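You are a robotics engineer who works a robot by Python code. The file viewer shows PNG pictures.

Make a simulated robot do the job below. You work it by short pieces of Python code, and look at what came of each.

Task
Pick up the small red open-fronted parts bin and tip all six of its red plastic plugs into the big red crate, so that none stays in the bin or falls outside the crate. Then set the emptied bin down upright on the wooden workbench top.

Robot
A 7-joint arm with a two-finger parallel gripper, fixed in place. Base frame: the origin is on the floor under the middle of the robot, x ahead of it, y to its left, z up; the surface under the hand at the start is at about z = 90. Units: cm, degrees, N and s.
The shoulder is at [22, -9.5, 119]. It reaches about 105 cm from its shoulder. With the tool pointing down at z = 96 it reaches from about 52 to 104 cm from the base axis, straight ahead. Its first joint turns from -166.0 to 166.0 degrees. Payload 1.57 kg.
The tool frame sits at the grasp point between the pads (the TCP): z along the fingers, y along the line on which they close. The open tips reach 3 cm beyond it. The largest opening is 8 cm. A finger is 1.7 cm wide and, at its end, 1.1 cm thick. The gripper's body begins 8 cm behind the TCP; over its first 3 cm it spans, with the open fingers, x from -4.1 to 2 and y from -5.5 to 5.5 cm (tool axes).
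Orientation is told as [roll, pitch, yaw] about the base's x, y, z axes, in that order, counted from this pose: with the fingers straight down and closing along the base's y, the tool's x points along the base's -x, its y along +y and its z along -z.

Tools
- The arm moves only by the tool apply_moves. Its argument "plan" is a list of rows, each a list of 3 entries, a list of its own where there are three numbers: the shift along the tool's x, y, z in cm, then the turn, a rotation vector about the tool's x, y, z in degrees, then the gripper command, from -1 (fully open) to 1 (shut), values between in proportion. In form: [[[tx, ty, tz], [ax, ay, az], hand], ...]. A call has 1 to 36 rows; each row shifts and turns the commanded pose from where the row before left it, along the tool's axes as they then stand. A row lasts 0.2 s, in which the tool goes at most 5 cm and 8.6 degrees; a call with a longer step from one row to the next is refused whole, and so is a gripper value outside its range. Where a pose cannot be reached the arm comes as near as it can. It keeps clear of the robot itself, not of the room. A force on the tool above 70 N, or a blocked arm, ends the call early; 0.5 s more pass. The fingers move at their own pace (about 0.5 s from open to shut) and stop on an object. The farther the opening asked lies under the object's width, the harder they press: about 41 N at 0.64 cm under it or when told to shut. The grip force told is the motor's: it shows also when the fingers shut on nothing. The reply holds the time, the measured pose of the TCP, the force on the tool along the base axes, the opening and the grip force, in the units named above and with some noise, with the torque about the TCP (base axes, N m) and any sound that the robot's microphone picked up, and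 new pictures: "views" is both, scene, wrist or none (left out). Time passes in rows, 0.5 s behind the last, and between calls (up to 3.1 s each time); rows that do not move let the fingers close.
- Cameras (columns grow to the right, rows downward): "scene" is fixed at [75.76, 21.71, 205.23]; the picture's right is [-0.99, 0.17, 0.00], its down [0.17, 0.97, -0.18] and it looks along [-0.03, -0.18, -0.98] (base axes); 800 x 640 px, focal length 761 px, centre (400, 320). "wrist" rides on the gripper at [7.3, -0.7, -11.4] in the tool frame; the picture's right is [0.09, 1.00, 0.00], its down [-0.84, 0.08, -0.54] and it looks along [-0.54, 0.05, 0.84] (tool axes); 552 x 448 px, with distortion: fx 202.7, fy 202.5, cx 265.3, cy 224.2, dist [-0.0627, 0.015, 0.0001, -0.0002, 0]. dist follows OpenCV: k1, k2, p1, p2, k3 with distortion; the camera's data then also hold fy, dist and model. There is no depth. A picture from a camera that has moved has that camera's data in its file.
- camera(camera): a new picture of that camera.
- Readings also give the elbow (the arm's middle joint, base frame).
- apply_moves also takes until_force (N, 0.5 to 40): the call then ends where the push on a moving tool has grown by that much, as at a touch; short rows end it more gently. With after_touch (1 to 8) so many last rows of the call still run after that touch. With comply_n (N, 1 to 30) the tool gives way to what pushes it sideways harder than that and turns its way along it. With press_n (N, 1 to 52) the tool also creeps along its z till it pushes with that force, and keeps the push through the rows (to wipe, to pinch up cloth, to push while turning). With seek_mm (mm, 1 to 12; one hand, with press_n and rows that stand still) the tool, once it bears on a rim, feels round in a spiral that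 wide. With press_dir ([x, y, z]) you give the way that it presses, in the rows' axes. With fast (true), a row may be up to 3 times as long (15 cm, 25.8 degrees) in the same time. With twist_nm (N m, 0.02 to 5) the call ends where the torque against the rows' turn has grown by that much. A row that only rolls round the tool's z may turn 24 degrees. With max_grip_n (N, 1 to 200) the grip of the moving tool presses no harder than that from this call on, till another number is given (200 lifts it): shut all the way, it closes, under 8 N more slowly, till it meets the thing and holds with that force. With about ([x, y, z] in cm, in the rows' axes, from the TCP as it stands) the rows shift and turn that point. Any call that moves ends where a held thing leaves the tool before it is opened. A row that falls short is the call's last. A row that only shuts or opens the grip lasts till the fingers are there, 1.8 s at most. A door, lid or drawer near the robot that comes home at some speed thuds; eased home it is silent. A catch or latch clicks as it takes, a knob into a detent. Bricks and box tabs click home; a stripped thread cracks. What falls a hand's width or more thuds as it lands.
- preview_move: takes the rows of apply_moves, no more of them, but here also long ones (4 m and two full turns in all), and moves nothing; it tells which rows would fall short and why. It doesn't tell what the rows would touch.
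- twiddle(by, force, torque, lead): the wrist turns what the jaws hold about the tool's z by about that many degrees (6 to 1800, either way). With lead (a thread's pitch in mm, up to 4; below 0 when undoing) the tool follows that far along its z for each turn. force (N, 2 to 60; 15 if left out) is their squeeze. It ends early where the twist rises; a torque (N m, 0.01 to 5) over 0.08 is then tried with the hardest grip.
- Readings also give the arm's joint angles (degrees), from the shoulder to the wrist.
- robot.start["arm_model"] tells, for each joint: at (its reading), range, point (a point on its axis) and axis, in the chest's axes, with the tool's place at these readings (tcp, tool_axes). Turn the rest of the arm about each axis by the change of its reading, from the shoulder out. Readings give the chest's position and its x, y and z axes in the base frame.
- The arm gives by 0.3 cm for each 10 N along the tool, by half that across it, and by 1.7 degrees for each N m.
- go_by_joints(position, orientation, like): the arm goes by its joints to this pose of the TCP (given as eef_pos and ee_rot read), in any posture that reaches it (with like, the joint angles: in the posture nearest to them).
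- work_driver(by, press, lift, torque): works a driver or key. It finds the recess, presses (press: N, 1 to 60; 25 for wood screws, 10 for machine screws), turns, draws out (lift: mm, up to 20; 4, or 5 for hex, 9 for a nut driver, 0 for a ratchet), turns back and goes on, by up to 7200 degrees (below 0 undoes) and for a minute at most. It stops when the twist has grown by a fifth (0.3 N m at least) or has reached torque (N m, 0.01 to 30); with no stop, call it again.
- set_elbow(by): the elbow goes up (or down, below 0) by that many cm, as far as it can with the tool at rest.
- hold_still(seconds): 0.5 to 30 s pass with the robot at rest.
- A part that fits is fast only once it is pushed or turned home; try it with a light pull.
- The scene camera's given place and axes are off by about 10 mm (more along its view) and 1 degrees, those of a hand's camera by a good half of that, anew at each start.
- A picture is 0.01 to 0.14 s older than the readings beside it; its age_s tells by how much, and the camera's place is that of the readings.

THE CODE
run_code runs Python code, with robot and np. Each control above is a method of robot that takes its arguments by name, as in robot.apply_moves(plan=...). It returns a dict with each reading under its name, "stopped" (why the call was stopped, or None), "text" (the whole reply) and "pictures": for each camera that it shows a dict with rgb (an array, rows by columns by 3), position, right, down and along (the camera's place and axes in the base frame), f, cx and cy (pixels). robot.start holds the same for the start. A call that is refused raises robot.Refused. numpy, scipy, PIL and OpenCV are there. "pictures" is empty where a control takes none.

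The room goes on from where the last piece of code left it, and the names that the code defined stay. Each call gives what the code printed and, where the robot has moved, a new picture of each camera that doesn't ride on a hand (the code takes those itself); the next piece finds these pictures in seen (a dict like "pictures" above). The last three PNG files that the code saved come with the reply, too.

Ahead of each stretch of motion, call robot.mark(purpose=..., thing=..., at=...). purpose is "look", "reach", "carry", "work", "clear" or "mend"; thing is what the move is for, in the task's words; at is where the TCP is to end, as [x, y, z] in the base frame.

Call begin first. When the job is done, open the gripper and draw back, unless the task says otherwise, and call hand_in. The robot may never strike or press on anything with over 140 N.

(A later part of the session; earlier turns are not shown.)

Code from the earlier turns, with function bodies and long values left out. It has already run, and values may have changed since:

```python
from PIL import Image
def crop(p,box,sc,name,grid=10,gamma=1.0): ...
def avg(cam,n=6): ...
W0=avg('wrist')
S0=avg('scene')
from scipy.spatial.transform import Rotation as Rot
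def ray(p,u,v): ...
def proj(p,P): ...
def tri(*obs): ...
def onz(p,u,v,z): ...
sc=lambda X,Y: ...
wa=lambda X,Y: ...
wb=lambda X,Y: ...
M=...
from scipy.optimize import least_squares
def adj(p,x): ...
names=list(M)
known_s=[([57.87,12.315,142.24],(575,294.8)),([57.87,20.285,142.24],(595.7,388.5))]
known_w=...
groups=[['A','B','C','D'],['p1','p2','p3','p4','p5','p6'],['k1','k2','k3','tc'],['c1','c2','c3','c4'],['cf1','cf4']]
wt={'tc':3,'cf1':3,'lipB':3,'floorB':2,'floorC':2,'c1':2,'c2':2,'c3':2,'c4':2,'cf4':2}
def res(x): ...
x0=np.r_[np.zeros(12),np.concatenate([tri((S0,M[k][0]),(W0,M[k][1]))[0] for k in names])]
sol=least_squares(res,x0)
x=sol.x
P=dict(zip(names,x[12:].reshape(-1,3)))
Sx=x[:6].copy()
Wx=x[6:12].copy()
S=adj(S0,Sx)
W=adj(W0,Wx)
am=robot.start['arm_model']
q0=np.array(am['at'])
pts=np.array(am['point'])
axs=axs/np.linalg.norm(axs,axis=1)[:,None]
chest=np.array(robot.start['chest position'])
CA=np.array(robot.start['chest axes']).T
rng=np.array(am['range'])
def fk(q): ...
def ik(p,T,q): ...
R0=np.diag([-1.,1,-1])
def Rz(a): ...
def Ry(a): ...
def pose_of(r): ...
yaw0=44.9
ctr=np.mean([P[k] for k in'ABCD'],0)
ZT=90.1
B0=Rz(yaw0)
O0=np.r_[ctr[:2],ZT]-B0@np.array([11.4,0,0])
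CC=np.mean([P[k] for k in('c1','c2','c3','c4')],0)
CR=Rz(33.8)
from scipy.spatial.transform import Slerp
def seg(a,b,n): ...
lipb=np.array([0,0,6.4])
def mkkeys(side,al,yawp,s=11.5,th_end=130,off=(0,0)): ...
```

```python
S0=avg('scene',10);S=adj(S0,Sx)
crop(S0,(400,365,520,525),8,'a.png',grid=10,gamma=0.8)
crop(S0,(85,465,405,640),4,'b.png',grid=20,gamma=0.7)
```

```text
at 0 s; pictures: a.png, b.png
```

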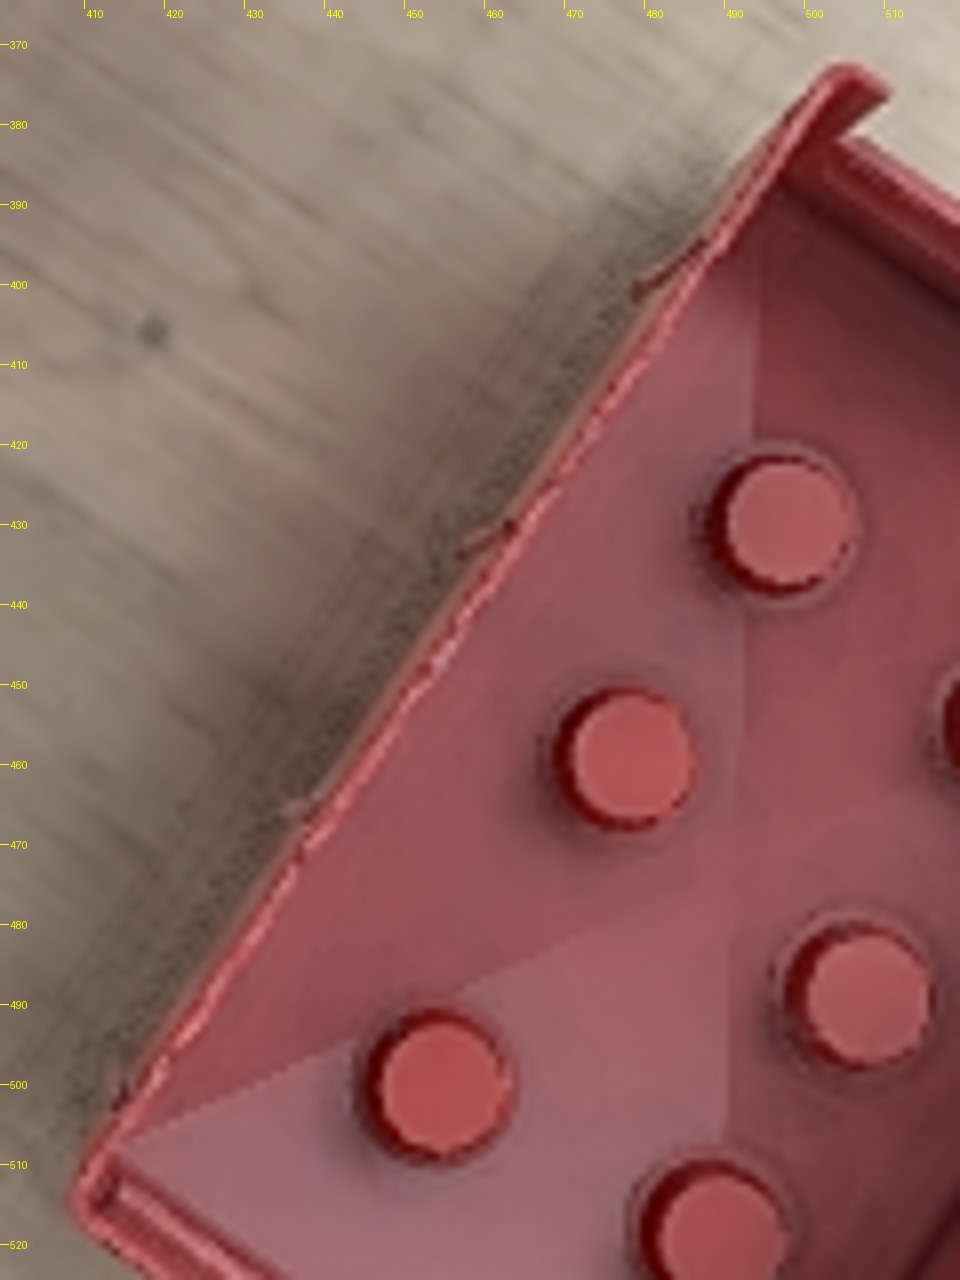

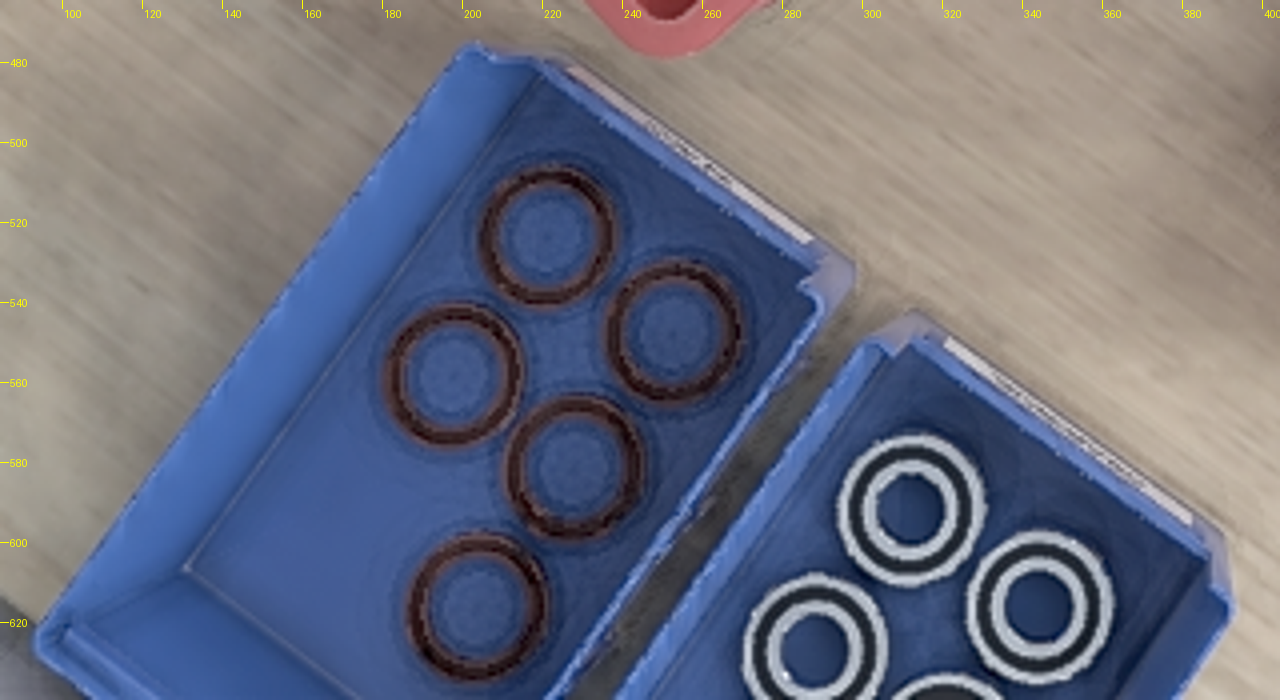

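```python
def Rx(a):return Rot.from_euler('x',a,degrees=True).as_matrix()
AL=35;g=np.array([12.35,-7.05,10.5]);Tg=Rx(1.5)@Ry(AL)@R0
def tool(O,B):return O+B@g,B@Tg
def rows_from(cur,poses,hand):
    rows=[];p,T=cur
    hs=hand if hasattr(hand,'__len__') else [hand]*len(poses)
    for (p2,T2),h in zip(poses,hs):
        rows.append([[round(float(v),3) for v in T.T@(p2-p)],[round(float(v),3) for v in Rot.from_matrix(T.T@T2).as_rotvec(degrees=True)],float(h)]);p,T=p2,T2
    return rows
def resample(dense,vmax=4.5,wmax=7.5,ramp=3):
    # dense poses -> rows at an even pace with soft start and end
    ds=[max(np.linalg.norm(b[0]-a[0])/vmax,np.degrees(Rot.from_matrix(a[1].T@b[1]).magnitude())/wmax,1e-9) for a,b in zip(dense,dense[1:])]
    s=np.r_[0,np.cumsum(ds)];n=2
    while True:
        v=np.array([min(1,(i+.7)/ramp,(n-i-.3)/ramp) for i in range(n)])
        if v.sum()>=s[-1]:break
        n+=1
    u=np.minimum(np.cumsum(v)/v.sum()*s[-1],s[-1]);sl=Slerp(s,Rot.from_matrix([d[1] for d in dense]));Pp=np.array([d[0] for d in dense])
    return[(np.array([np.interp(t,s,Pp[:,k]) for k in range(3)]),sl(t).as_matrix()) for t in u]
YP=80
def pour(th,lip,yw=YP):
    B=Rz(yw)@Ry(-th);return tool(lip-B@lipb,B)
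G=tool(O0,B0);pre=(G[0]-G[1][:,2]*9,G[1]);b=Rz(YP)[:,0]
keys=[pre,G,tool(O0+[0,0,12],B0),pour(5,O0+[4,-4,27.5],52),pour(20,CC-b*5+[0,0,10]),pour(60,CC-b*1+[0,0,8]),pour(95,CC+b*2+[0,0,7]),pour(130,CC+b*3+[0,0,7]),pour(145,CC+b*3+[0,0,13])]
cur=pose_of(robot.start)
r=robot.preview_move(plan=rows_from(cur,keys,0));print(r['text']);print(r.keys())
q=q0.copy()
for a,c in zip([cur]+keys,keys):
    for p,T in seg(a,c,10):q,e=ik(p,T,q)
    print(c[0],q.round(),round(e,3),fk(q)[2][[3,4,5,6]].round().tolist())
```

```text
every row is in reach
dict_keys(['stopped', 'text', 'every row is in reach', 'pictures'])
[ 71.06  26.75 107.97] [-35.  55.   5.  63. -47. 120. -46.] 0.0 [[53.0, 13.0, 141.0], [63.0, 21.0, 139.0], [81.0, 36.0, 126.0], [78.0, 33.0, 121.0]]
[ 67.27  23.24 100.6 ] [-34.  53.   6.  79. -38. 100. -34.] 0.0 [[53.0, 11.0, 142.0], [62.0, 19.0, 136.0], [77.0, 32.0, 119.0], [74.0, 29.0, 113.0]]
[ 67.27  23.24 112.6 ] [-34.  45.   6.  76. -45. 116. -44.] 0.0 [[50.0, 9.0, 147.0], [59.0, 17.0, 144.0], [77.0, 32.0, 131.0], [74.0, 29.0, 125.0]]
[ 70.45  20.59 122.76] [-32.  38.   5.  71. -54. 126. -59.] 0.0 [[47.0, 7.0, 151.0], [58.0, 14.0, 151.0], [78.0, 29.0, 142.0], [75.0, 26.0, 136.0]]
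[ 93.12   3.76 125.7 ] [ -13.   51.    5.   38.  -59.  122. -107.] 0.0 [[58.0, -1.0, 143.0], [69.0, 2.0, 147.0], [95.0, 9.0, 147.0], [94.0, 8.0, 141.0]]
[ 92.5    0.23 128.37] [  13.   41.   26.   59.  -20.   92. -103.] 0.0 [[53.0, -15.0, 149.0], [66.0, -14.0, 152.0], [91.0, -9.0, 149.0], [92.0, -6.0, 142.0]]
[ 91.67  -4.48 126.57] [  35.   47.   43.   73.   11.   79. -121.] 0.0 [[51.0, -27.0, 147.0], [64.0, -27.0, 146.0], [89.0, -24.0, 138.0], [90.0, -18.0, 134.0]]
[ 90.81  -9.32 121.45] [  48.   67.   56.   78.   24.   84. -144.] 0.0 [[52.0, -38.0, 134.0], [65.0, -38.0, 131.0], [87.0, -31.0, 120.0], [88.0, -25.0, 120.0]]
[ 90.57 -10.69 124.35] [  50.   73.   62.   78.   28.   89. -149.] 0.0 [[52.0, -40.0, 130.0], [64.0, -39.0, 127.0], [87.0, -32.0, 117.0], [88.0, -25.0, 119.0]]
at 0 s; pictures: scene
```

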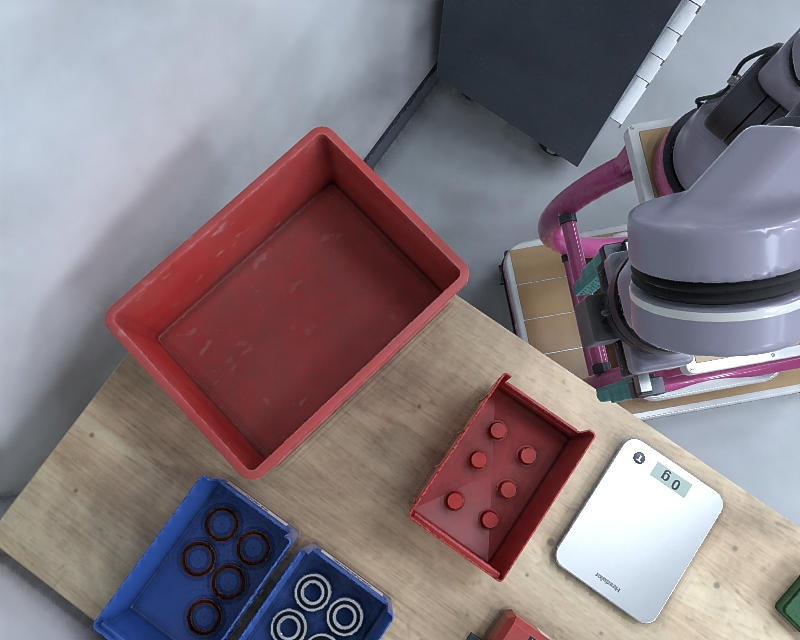

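```python
robot.mark(purpose='reach',thing='small red parts bin',at=[float(v) for v in G[0].round(1)])
def bez(ps,t):
    ps=[np.array(p,float) for p in ps]
    while len(ps)>1:ps=[a+(b-a)*t for a,b in zip(ps,ps[1:])]
    return ps[0]
sl=Slerp([0,1],Rot.from_matrix([cur[1],pre[1]]))
ctrl=[cur[0],pre[0]-pre[1][:,2]*7+[0,0,5],pre[0]]
dense=[(bez(ctrl,t),sl(min(1,1-(1-t)**1.7)).as_matrix()) for t in np.linspace(0,1,80)]
ps=resample(dense);print(len(ps))
hs=np.linspace(-1,-0.1,len(ps)).round(2)
rows=rows_from(cur,ps,hs)
r=robot.apply_moves(plan=rows);print(r['text'])
W1=avg('wrist');cur=pose_of(r)
Image.fromarray(W1['rgb']).resize((1104,896),Image.BICUBIC).save('a.png')
print(pre[0],Rot.from_matrix(cur[1].T@pre[1]).as_rotvec(degrees=True))
```

```text
13
clock: 3.8
eef_pos: [71.07, 26.84, 107.99]
ee_rot: [1.8, 35.1, 45.9]
wrist_force: [1.1, -0.3, 0.6]
torque: [0.01, 0.0, -0.02]
gripper_width: 4.43
finger_force: 0.1
joint angles: [-34.5, 54.7, 6.4, 63.3, -48.0, 120.3, -45.3]
elbow: [53.14, 12.11, 140.89]
joints allow a turn about the tool's z of: [290.0, -130.0]
chest position: [22.04, -0.06, 118.93]
chest axes: [[1.0, 0.0, -0.0011], [0.0, 1.0, -0.0004], [0.0011, 0.0004, 1.0]]
[ 71.06  26.75 107.97] [-0.   -0.11 -0.04]
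at 4 s; pictures: scene, a.png
```

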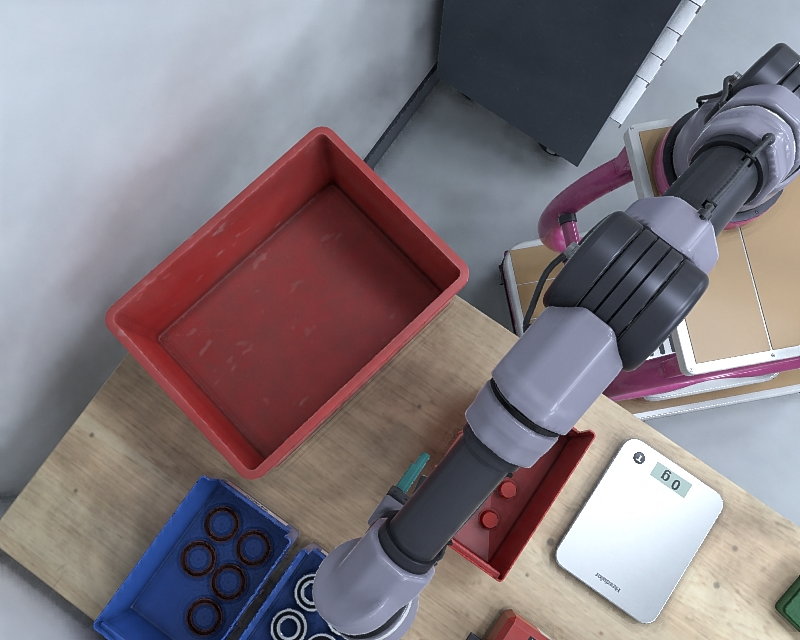

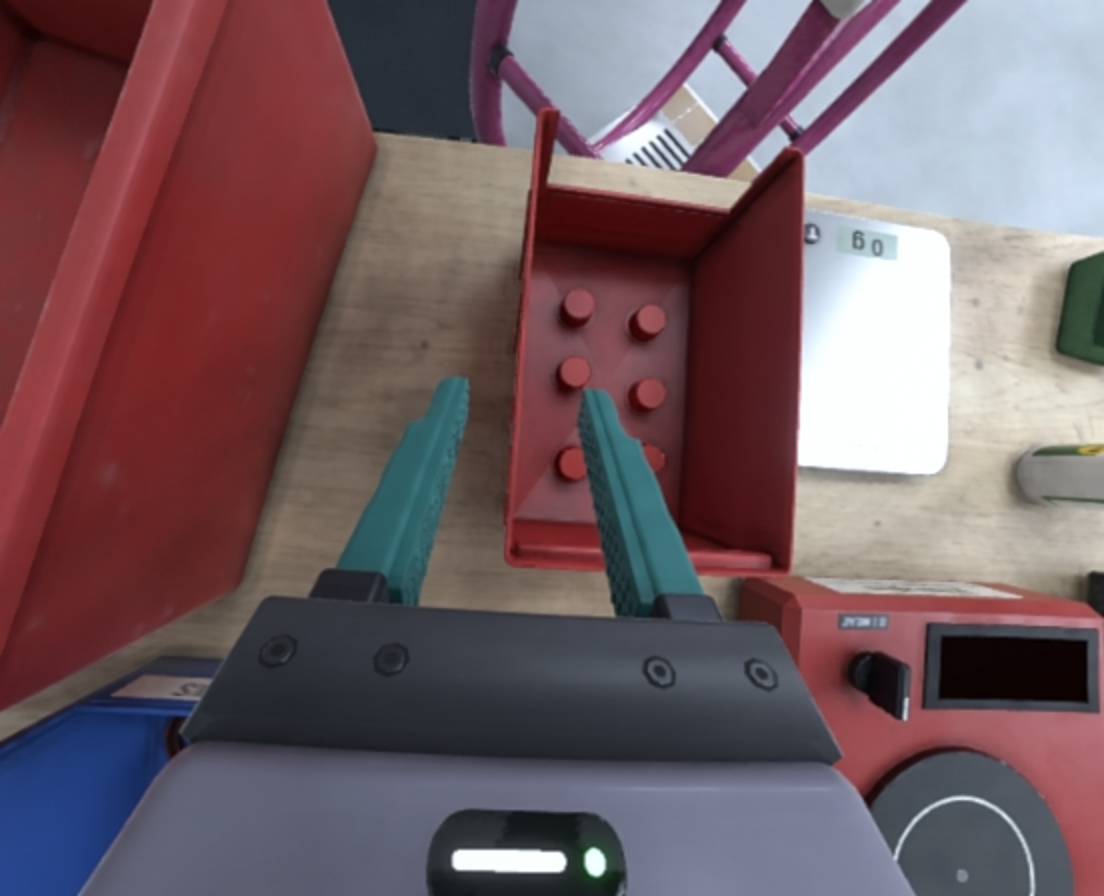

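```python
T0=pose_of(robot.start)[1]
def adjw(p,T,x):
    Mx=T@T0.T
    return adj(p,np.r_[Mx@x[:3],Mx@x[3:6]])
W1a=adjw(W1,cur[1],Wx);T1=cur[1].copy()
for k in['A','B','C','D','p1','p2','p3','p4','p5','k1','k3','btn','lipB']:print(k,proj(W1a,P[k])[0])
crop(W1,(240,40,420,170),6,'a.png',gamma=0.65)
crop(W1,(200,160,420,300),5,'b.png',gamma=0.65)
```

```text
A [270.9   50.89]
B [402.41  73.06]
C [395.18 285.12]
D [253.32 278.26]
p1 [290.   148.87]
p2 [326.47 156.53]
p3 [287.65 183.03]
p4 [326.18 194.23]
p5 [287.54 229.27]
k1 [211.68 170.03]
k3 [371.38 253.  ]
btn [408.3  113.18]
lipB [365.02 103.83]
at 4 s; pictures: a.png, b.png
```

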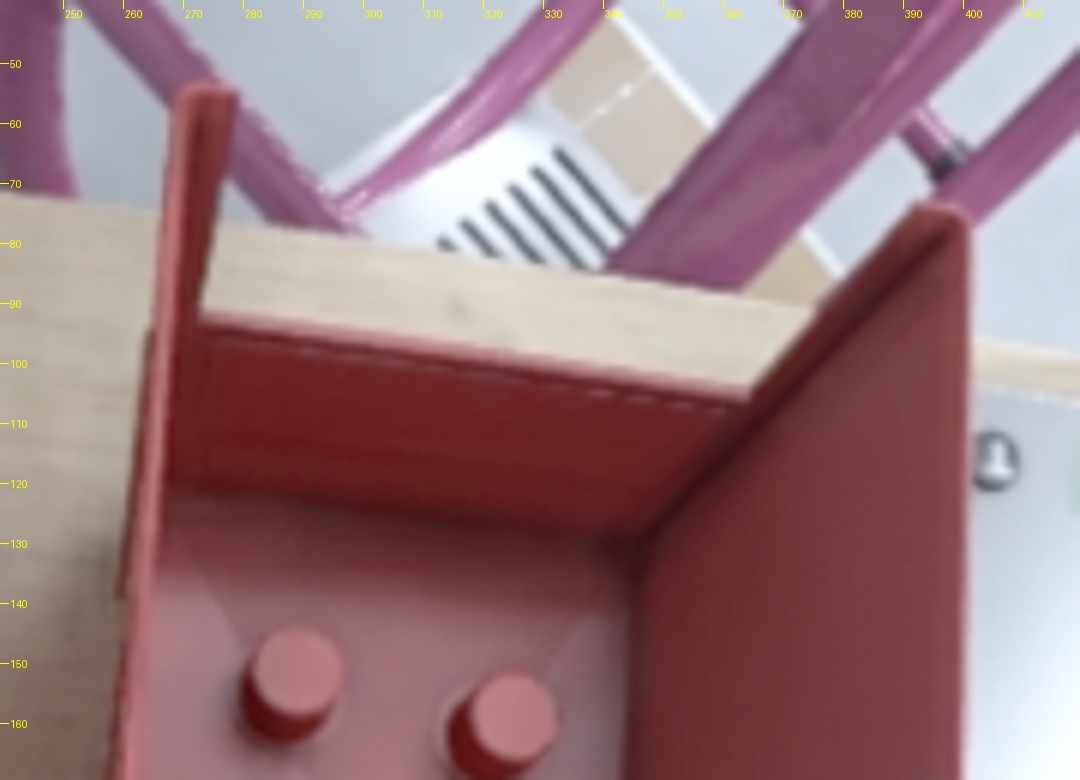

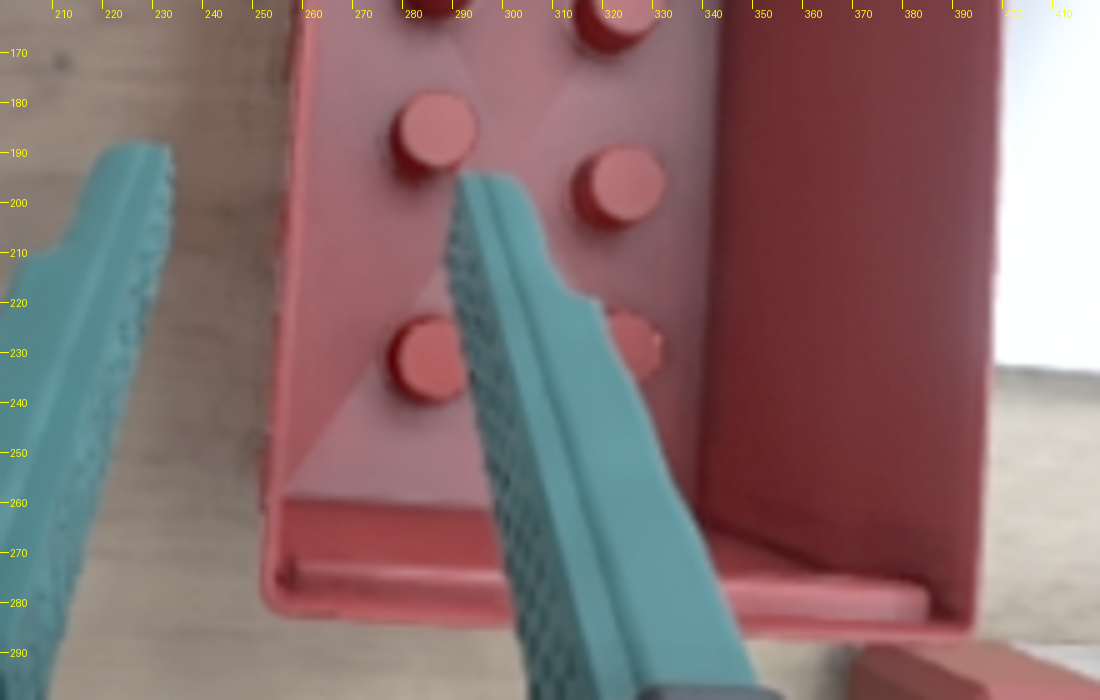

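```python
a1=lambda X,Y:(240+X/6-.5,40+Y/6-.5)
b1=lambda X,Y:(200+X/5-.5,160+Y/5-.5)
M1={'A':a1(178,88),'B':a1(966,210),'C':b1(973,637),'D':b1(266,610),'p1':a1(298,670),'p2':a1(515,717),'p3':b1(439,129),'p4':b1(628,183),'p5':b1(438,359),'k1':b1(62,62),'btn':a1(995,461),'lipB':a1(752,398),'floorB':a1(632,548)}
wt['floorB']=6
def res2(x):
    r=list(res(x[:-6]));W=adj(adjw(W1,T1,x[6:12]),x[-6:]);Pn=dict(zip(names,x[12:-6].reshape(-1,3)))
    r+=list(x[-6:-3]/0.08)+list(x[-3:]/0.1)
    for k,uv in M1.items():r+=list((proj(W,Pn[k])[0]-uv)/(1.2 if k in('A','B','C','D','lipB','floorB') else .5))
    return np.array(r)
sol2=least_squares(res2,np.r_[x,np.zeros(6)]);x2=sol2.x
print(x2[:6],x2[6:12],x2[-6:],sol2.cost)
P=dict(zip(names,x2[12:-6].reshape(-1,3)));Sx=x2[:6].copy();Wx=x2[6:12].copy();S=adj(S0,Sx);W1a=adj(adjw(W1,T1,Wx),x2[-6:])
for k in names:print(k,P[k],(proj(W1a,P[k])[0]-M1[k]) if k in M1 else '')
d=(P['D']-P['A'])+(P['C']-P['B']);print('yaw',np.degrees(np.arctan2(d[1],d[0])))
for k in 'ABCD':print(k,B0.T@(P[k]-O0))
zt=P['A'][2]
for uv in[a1(160,420),b1(298,100),b1(287,300),b1(275,480)]:print('wall',B0.T@(onz(W1a,*uv,zt)-O0))
for uv in[(487.5,394.5),(463,430),(414,502)]:print('rib',B0.T@(onz(S,*uv,zt-1)-O0))
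```

```text
[-0.6   0.99  0.24  0.61  0.15 -0.36] [ 0.35  0.16  0.15  0.3  -0.07  0.05] [-0.01  0.    0.   -0.01  0.   -0.04] 12.868494063453294
A [ 58.72  14.48 102.06] [ 0.69 -0.15]
B [ 48.53  24.81 102.13] [0.43 0.83]
C [ 64.75  40.93 102.1 ] [-0.07 -0.06]
D [ 74.97  30.69 102.08] [ 0.21 -0.71]
p1 [59.76 21.75 91.96] [0.02 0.02]
p2 [56.15 26.16 91.95] [ 0.05 -0.11]
p3 [63.44 25.45 91.98] [-0.17 -0.05]
p4 [60.05 30.41 91.97] [0.06 0.06]
p5 [67.95 30.56 91.97] [-0.09 -0.07]
p6 [63.49 34.06 91.97] 
k1 [70.52 16.14 89.78] [-0.24  0.1 ]
k2 [55.13 39.08 89.77] 
k3 [59.54 42.95 89.77] 
floorB [49.8  24.76 90.87] [0.25 0.13]
floorC [64.73 40.3  90.17] 
lipB [49.14 24.22 96.39] [-0.21 -0.12]
c1 [ 77.3  -22.71 107.32] 
c2 [ 61.51   1.   107.33] 
c3 [ 93.63  22.28 107.33] 
c4 [109.47  -1.13 107.33] 
cf4 [107.78  -1.14  90.57] 
cf1 [ 77.78 -20.77  90.58] 
tc [134.83  25.01  89.79] 
btn [40.18 29.42 91.73] [0.13 0.08]
yaw 44.89123836271379
A [ 0.12 -7.22 11.96]
B [ 0.19  7.28 12.03]
C [23.05  7.26 12.  ]
D [23.06 -7.21 11.98]
wall [ 6.22 -7.16 11.96]
wall [13.38 -7.33 11.96]
wall [17.25 -7.25 11.96]
wall [20.67 -7.23 11.96]
rib [ 3.76 -7.44 10.96]
rib [ 9.67 -7.5  10.96]
rib [21.32 -7.54 10.96]
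at 4 s; pictures: none, as the robot has not moved
```

```python
O0=O0+B0@[0.18,0,0];O0[2]=89.8
g=np.array([12.5,-7.1,10.55]);G=tool(O0,B0)
CC=np.mean([P[k] for k in('c1','c2','c3','c4')],0)
robot.mark(purpose='reach',thing='small red parts bin',at=[float(v) for v in G[0].round(1)])
ps=resample([cur]+seg(cur,G,20),vmax=2.6,ramp=2)
rows=rows_from(cur,ps,-0.1)+[[[0,0,0],[0,0,0],-0.1],[[0,0,0],[0,0,0],1.0]]
print(len(rows))
r=robot.apply_moves(plan=rows);print(r['text'])
W2=avg('wrist',3);cur=pose_of(r)
Image.fromarray(W2['rgb']).resize((1104,896),Image.BICUBIC).save('a.png')
print(G[0],Rot.from_matrix(cur[1].T@G[1]).as_rotvec(degrees=True))
```

```text
8
clock: 6.2
eef_pos: [67.39, 23.38, 100.27]
ee_rot: [1.8, 34.9, 45.7]
wrist_force: [-0.1, 0.5, -0.4]
mean force: [0.32, 0.05, -0.04]
torque: [0.09, -0.1, 0.07]
gripper_width: 0.28
finger_force: 41.4
joint angles: [-32.5, 53.7, 7.8, 78.6, -39.3, 100.1, -33.3]
elbow: [53.16, 11.06, 141.33]
joints allow a turn about the tool's z of: [300.0, -150.0]
chest position: [22.04, -0.06, 118.93]
chest axes: [[1.0, 0.0, -0.0011], [0.0, 1.0, -0.0004], [0.0011, 0.0004, 1.0]]
[ 67.54  23.44 100.35] [ 0.11  0.09 -0.2 ]
at 6 s; pictures: scene, a.png
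```

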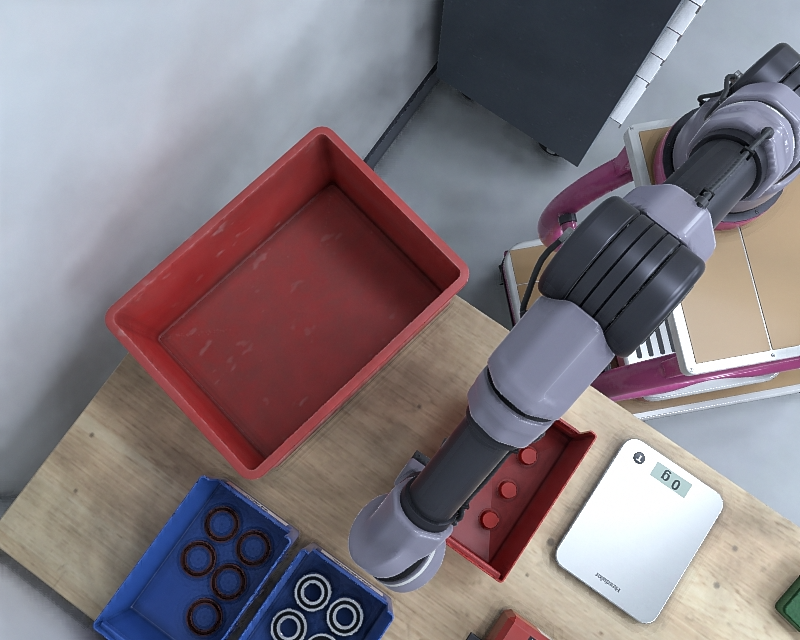

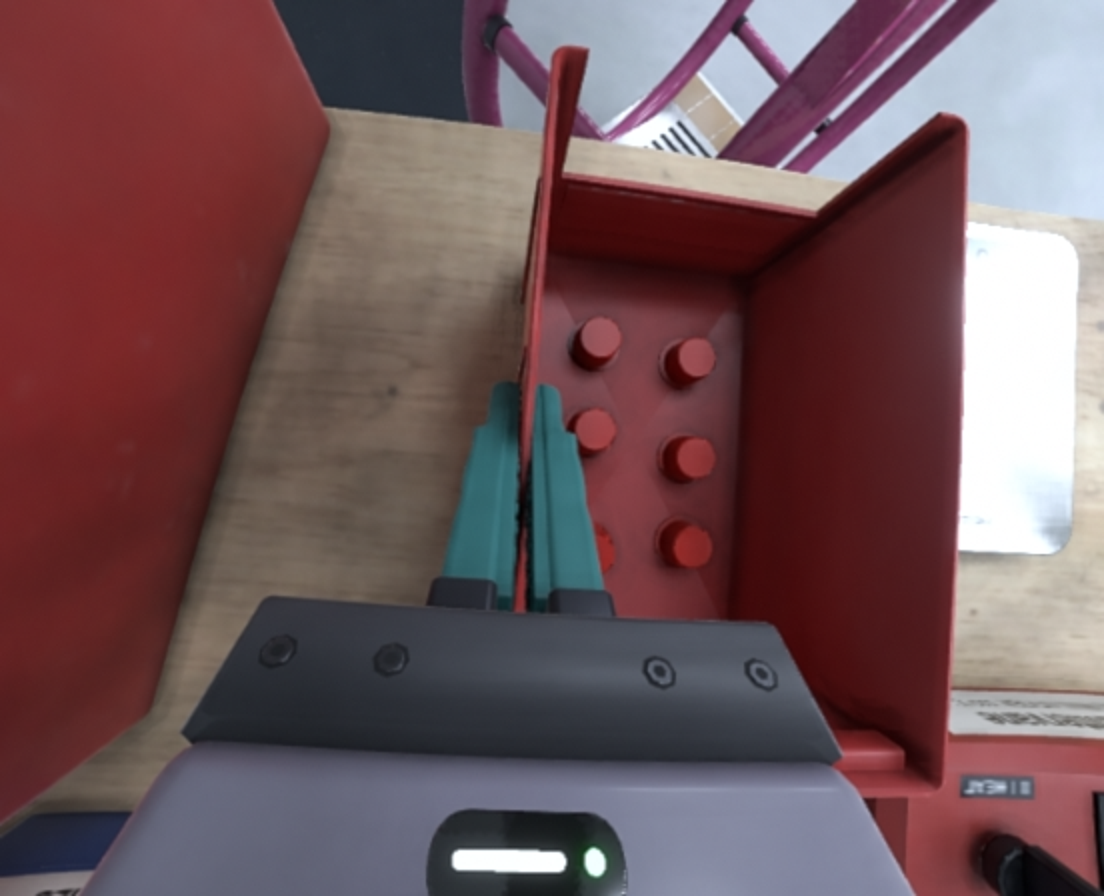

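```python
GR=pose_of(r)  # measured grasp pose
g=B0.T@(GR[0]-O0);Tg=B0.T@GR[1];print(g)
def bin_of(ps):
    B=ps[1]@Tg.T;return ps[0]-B@g,B
bp=np.array([[s_,y_,z_] for s_ in np.linspace(0,23,13) for y_ in np.linspace(-7.5,7.5,7) for z_ in(0,6,12.3)])
hp=np.array([[x_,y_,z_] for x_ in(-5.5,9.8) for y_ in(-5.5,0,5.5) for z_ in(-9,-14)]+[[x_,y_,-23] for x_ in(-5.5,5.5) for y_ in(-5.5,5.5)])
def dcrate(X):
    L=(X-CC)@CR;d=np.c_[np.abs(L[:,0])-20.2,np.abs(L[:,1])-15,L[:,2]]
    return(np.linalg.norm(np.maximum(d,0),axis=1)+np.minimum(d.max(1),0)).min()
def clear(ps):
    O,B=bin_of(ps);return round(dcrate(O+bp@B.T),1),round(dcrate(ps[0]+hp@ps[1].T),1)
ss=lambda t:(lambda u:u*u*(3-2*u))(min(1,max(0,t)))
def lipat(th):
    u=ss((th-15)/85)
    return CC+b*(-5+9*u)+[0,0,10.5-4*ss((th-15)/60)+max(0,th-130)*0.4]
over=pour(15,lipat(15))
def carry_pose(t):
    ctrl=[GR[0],GR[0]+[0,0,17],GR[0]+[1,-1,27],over[0]+[-9,7,0.5],over[0]]
    B=Rz(yaw0+(YP-yaw0)*ss((t-.15)/.85))@Ry(-15*ss((t-.4)/.6))
    return bez(ctrl,t),B@Tg
dense=[carry_pose(t) for t in np.linspace(0,1,100)]
cps=resample(dense,vmax=3.8,wmax=6,ramp=3)
q=np.array(r['joint angles'])
for ps in cps:
    q,e=ik(*ps,q);print(ps[0],clear(ps),q.round(),round(e,3))
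for th in range(20,146,10):
    ps=pour(th,lipat(th));q,e=ik(*ps,q);print(th,ps[0],clear(ps),q.round(),round(e,3))
print(robot.preview_move(plan=rows_from(cur,cps+[pour(th,lipat(th)) for th in range(20,146,10)],1))['text'])
```

```text
[12.36 -7.04 10.47]
[ 67.39  23.38 101.14] (np.float64(11.8), np.float64(10.7)) [-33.  53.   8.  78. -40. 101. -34.] 0.0
[ 67.41  23.36 103.24] (np.float64(11.8), np.float64(10.9)) [-33.  52.   8.  78. -40. 104. -35.] 0.0
[ 67.5   23.29 106.57] (np.float64(11.6), np.float64(11.3)) [-33.  49.   8.  77. -42. 108. -38.] 0.0
[ 67.78  23.07 110.26] (np.float64(11.3), np.float64(12.6)) [-33.  47.   7.  76. -44. 113. -41.] 0.0
[ 68.38  22.63 113.89] (np.float64(10.4), np.float64(14.6)) [-32.  45.   7.  74. -48. 119. -46.] 0.0
[ 69.49  21.82 117.33] (np.float64(8.5), np.float64(16.8)) [-32.  43.   6.  71. -53. 125. -53.] 0.0
[ 71.27  20.53 120.3 ] (np.float64(6.2), np.float64(18.8)) [-32.  43.   6.  68. -59. 131. -63.] 0.0
[ 73.69  18.81 122.5 ] (np.float64(4.9), np.float64(20.4)) [-31.  42.   5.  64. -64. 133. -72.] 0.0
[ 76.47  16.83 123.93] (np.float64(5.4), np.float64(21.6)) [-29.  42.   5.  62. -66. 131. -78.] 0.0
[ 79.41  14.73 124.74] (np.float64(5.7), np.float64(22.5)) [-26.  42.   6.  60. -65. 128. -83.] 0.0
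[ 82.41  12.58 125.15] (np.float64(5.6), np.float64(23.3)) [-23.  43.   6.  57. -65. 125. -87.] 0.0
[ 85.41  10.41 125.28] (np.float64(5.3), np.float64(23.9)) [-20.  45.   7.  54. -64. 122. -92.] 0.0
[ 88.4    8.22 125.23] (np.float64(4.9), np.float64(24.1)) [-18.  47.   7.  48. -64. 122. -98.] 0.0
[ 91.08   6.23 125.1 ] (np.float64(4.5), np.float64(24.2)) [ -16.   50.    6.   42.  -65.  123. -104.] 0.0
[ 92.75   4.96 124.99] (np.float64(4.4), np.float64(24.1)) [ -15.   53.    5.   36.  -66.  126. -108.] 0.0
[ 93.43   4.43 124.96] (np.float64(4.3), np.float64(24.1)) [ -15.   55.    5.   33.  -67.  128. -111.] 0.0
20 [ 93.33   3.87 125.8 ] (np.float64(4.4), np.float64(25.6)) [ -12.   52.    8.   36.  -62.  124. -108.] 0.0
30 [ 93.18   2.98 126.9 ] (np.float64(4.3), np.float64(27.9)) [  -6.   48.   15.   42.  -53.  115. -103.] 0.0
40 [ 93.06   2.31 127.38] (np.float64(4.1), np.float64(28.0)) [   1.   45.   21.   48.  -43.  106. -100.] 0.0
50 [ 92.96   1.74 127.41] (np.float64(3.9), np.float64(26.1)) [  7.  43.  26.  54. -33.  97. -99.] 0.0
60 [ 92.85   1.15 127.19] (np.float64(3.9), np.float64(23.8)) [ 14.  43.  31.  59. -23.  90. -99.] 0.0
70 [ 92.73   0.44 126.91] (np.float64(4.4), np.float64(21.3)) [  21.   43.   37.   64.  -13.   83. -102.] 0.0
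80 [ 92.56  -0.5  126.7 ] (np.float64(5.4), np.float64(18.8)) [  27.   45.   42.   68.   -5.   79. -107.] 0.0
90 [ 92.34  -1.77 126.18] (np.float64(6.5), np.float64(16.0)) [  34.   48.   47.   72.    3.   76. -113.] 0.0
100 [ 92.04  -3.48 125.29] (np.float64(5.5), np.float64(12.9)) [  39.   52.   52.   75.    9.   74. -119.] 0.0
110 [ 91.71  -5.35 124.04] (np.float64(4.5), np.float64(9.5)) [  44.   58.   56.   77.   14.   75. -126.] 0.0
120 [ 91.42  -6.98 122.49] (np.float64(3.5), np.float64(6.1)) [  47.   64.   60.   78.   17.   76. -133.] 0.0
130 [ 91.18  -8.31 120.68] (np.float64(2.7), np.float64(2.5)) [  49.   72.   63.   78.   19.   78. -139.] 0.0
140 [ 91.01  -9.32 122.65] (np.float64(6.0), np.float64(2.1)) [  51.   76.   67.   78.   22.   82. -142.] 0.0
every row is in reach
at 6 s; pictures: scene
```

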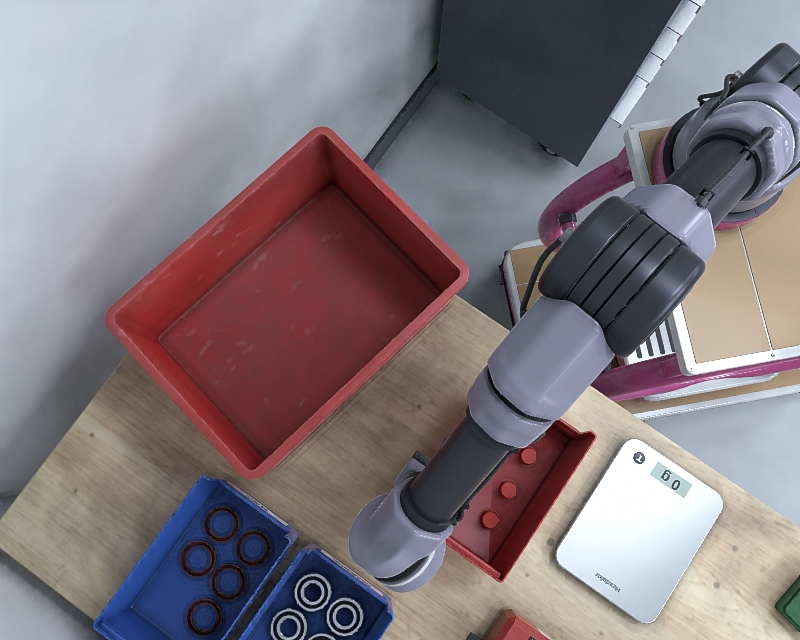

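```python
TH0=22
over=pour(TH0,lipat(TH0))
def carry_pose(t):
    ctrl=[GR[0],GR[0]+[0,0,17],GR[0]+[1,-1,27],over[0]+[-9,7,0.3],over[0]]
    B=Rz(yaw0+(YP-yaw0)*ss((t-.15)/.85))@Ry(-TH0*ss((t-.4)/.6))
    return bez(ctrl,t),B@Tg
dense=[carry_pose(t) for t in np.linspace(0,1,100)]
cps=resample(dense,vmax=3.8,wmax=6,ramp=3)
mc=min(clear(p)[0] for p in cps);print(len(cps),mc);assert mc>3.5
robot.mark(purpose='carry',thing='small red parts bin, over the big red crate',at=[float(v) for v in over[0].round(1)])
r=robot.apply_moves(plan=rows_from(cur,cps,1));print(r['text'])
W3=avg('wrist',3);cur=pose_of(r)
Image.fromarray(W3['rgb']).resize((1104,896),Image.BICUBIC).save('a.png')
print(over[0],Rot.from_matrix(cur[1].T@over[1]).as_rotvec(degrees=True))
```

```text
16 4.4
clock: 10.5
eef_pos: [93.28, 3.8, 126.04]
ee_rot: [1.2, 13.0, 80.8]
wrist_force: [-0.6, 0.0, -3.0]
torque: [-0.11, -0.26, 0.01]
gripper_width: 0.28
finger_force: 40.6
joint angles: [-11.7, 50.7, 7.4, 38.5, -58.3, 120.7, -106.5]
elbow: [57.08, -1.65, 143.31]
joints allow a turn about the tool's z of: [340.0, -60.0]
chest position: [22.2, 0.09, 118.93]
chest axes: [[1.0, -0.0001, -0.0013], [0.0001, 1.0, 0.0001], [0.0013, -0.0001, 1.0]]
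[ 93.3    3.67 126.08] [-0.32 -0.1   0.12]
at 10 s; pictures: scene, a.png
```

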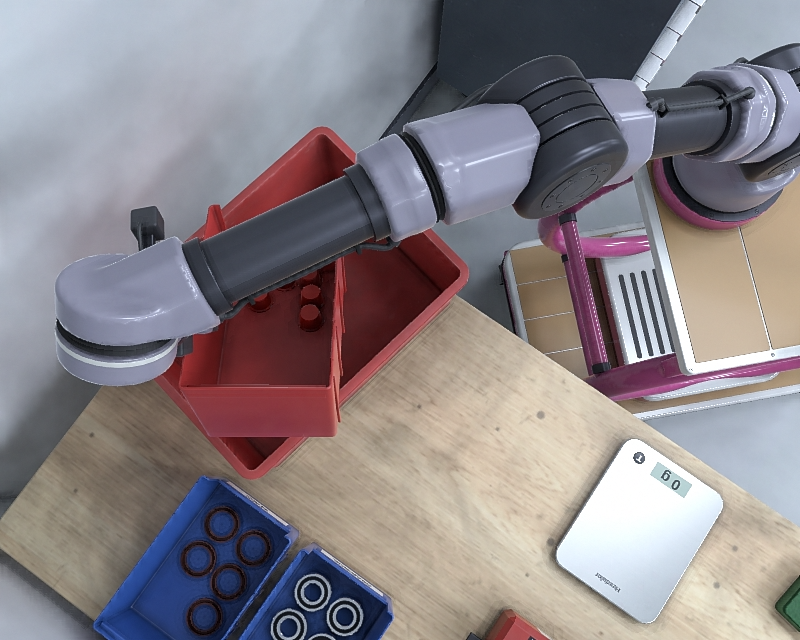

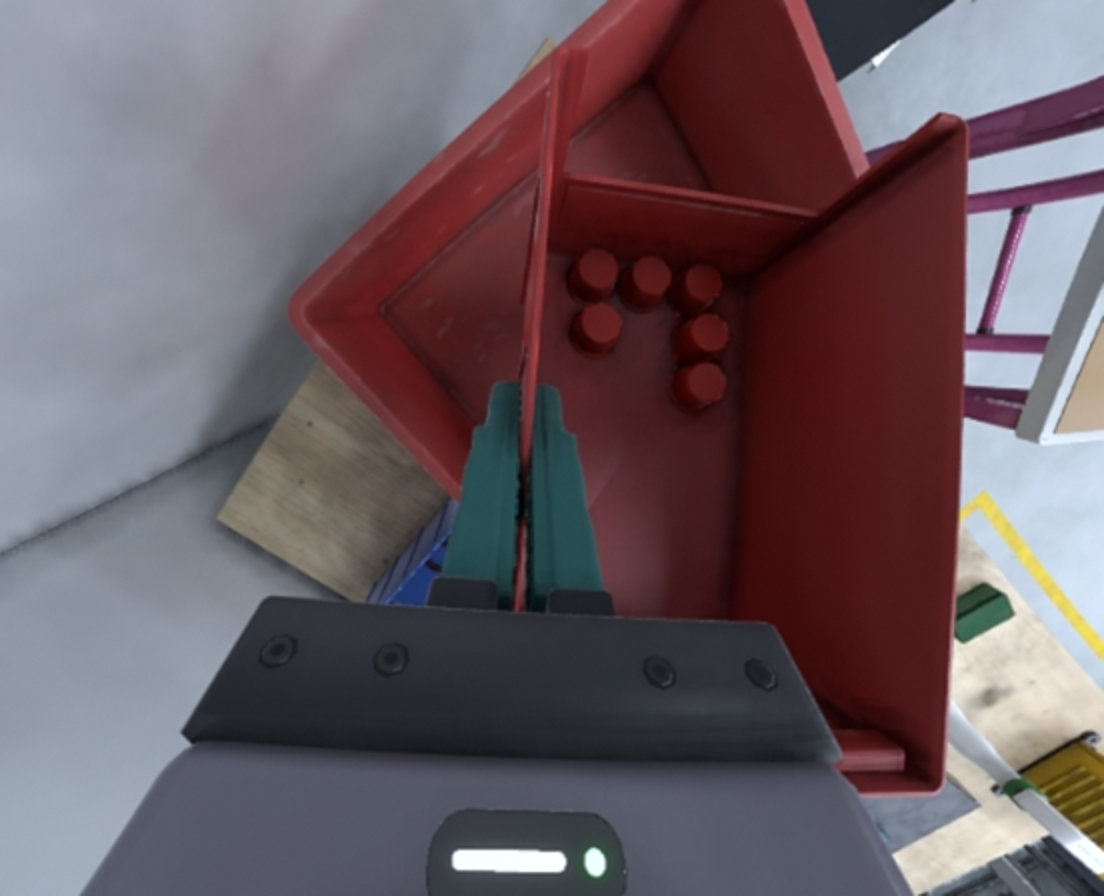

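```python
for z in(137,139,141):print('cam end',cur[1].T@(onz(S,146,207,z)-cur[0]))
TH1=125
ths=[];th=TH0;i=0
while th<TH1-1e-6:
    i+=1
    st=min(7.0*min(1,(i-.3)/3), 7.0-3.5*ss((th-70)/25), max(1.5,(TH1-th)*0.55))
    th=min(TH1,th+st);ths.append(th)
print(np.round(ths,1),len(ths))
pps=[pour(t,lipat(t)) for t in ths]
print(clear(pps[-1]))
rows=rows_from(cur,pps,1)+[[[0,0,0],[0,0,0],1]]*3
pv=robot.preview_move(plan=rows)['text'];print(pv);assert 'every row is in reach' in pv
robot.mark(purpose='work',thing='tip the red plugs from the parts bin into the big red crate',at=[float(v) for v in pps[-1][0].round(1)])
r=robot.apply_moves(plan=rows);print(r['text'])
W4=avg('wrist',3);cur=pose_of(r)
Image.fromarray((255*(W4['rgb']/255.)**0.75).astype(np.uint8)).resize((1104,896),Image.BICUBIC).save('a.png')
S4=avg('scene',5)
crop(S4,(90,110,490,500),3,'b.png',grid=20,gamma=0.7)
print(pps[-1][0],Rot.from_matrix(cur[1].T@pps[-1][1]).as_rotvec(degrees=True))
```

```text
cam end [ 9.8  -1.98 -9.03]
cam end [  9.58  -1.26 -11.12]
cam end [  9.37  -0.54 -13.2 ]
[ 23.6  27.6  33.9  40.9  47.9  54.9  61.9  68.9  75.9  82.4  87.7  91.9  95.5  99.  102.5 106.  109.5 113.  116.5 120.  122.8 124.3 125. ] 23
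(np.float64(3.1), np.float64(4.4))
every row is in reach
clock: 16.3
eef_pos: [91.33, -7.87, 121.72]
ee_rot: [-146.7, -89.8, -131.8]
wrist_force: [0.8, 0.1, -2.6]
mean force: [0.15, -0.16, -3.53]
torque: [-0.17, -0.23, 0.03]
gripper_width: 0.28
finger_force: 40.8
joint angles: [47.0, 65.6, 57.0, 77.8, 21.6, 79.7, -138.4]
elbow: [52.07, -36.6, 134.98]
joints allow a turn about the tool's z of: [360.0, -80.0]
chest position: [22.13, -0.2, 119.01]
chest axes: [[1.0, 0.0, -0.0012], [0.0, 1.0, 0.0012], [0.0012, -0.0012, 1.0]]
heard: thud, thud, thud, thud
[ 91.3   -7.69 121.61] [ 0.16  0.09 -0.55]
at 16 s; pictures: scene, a.png, b.png
```

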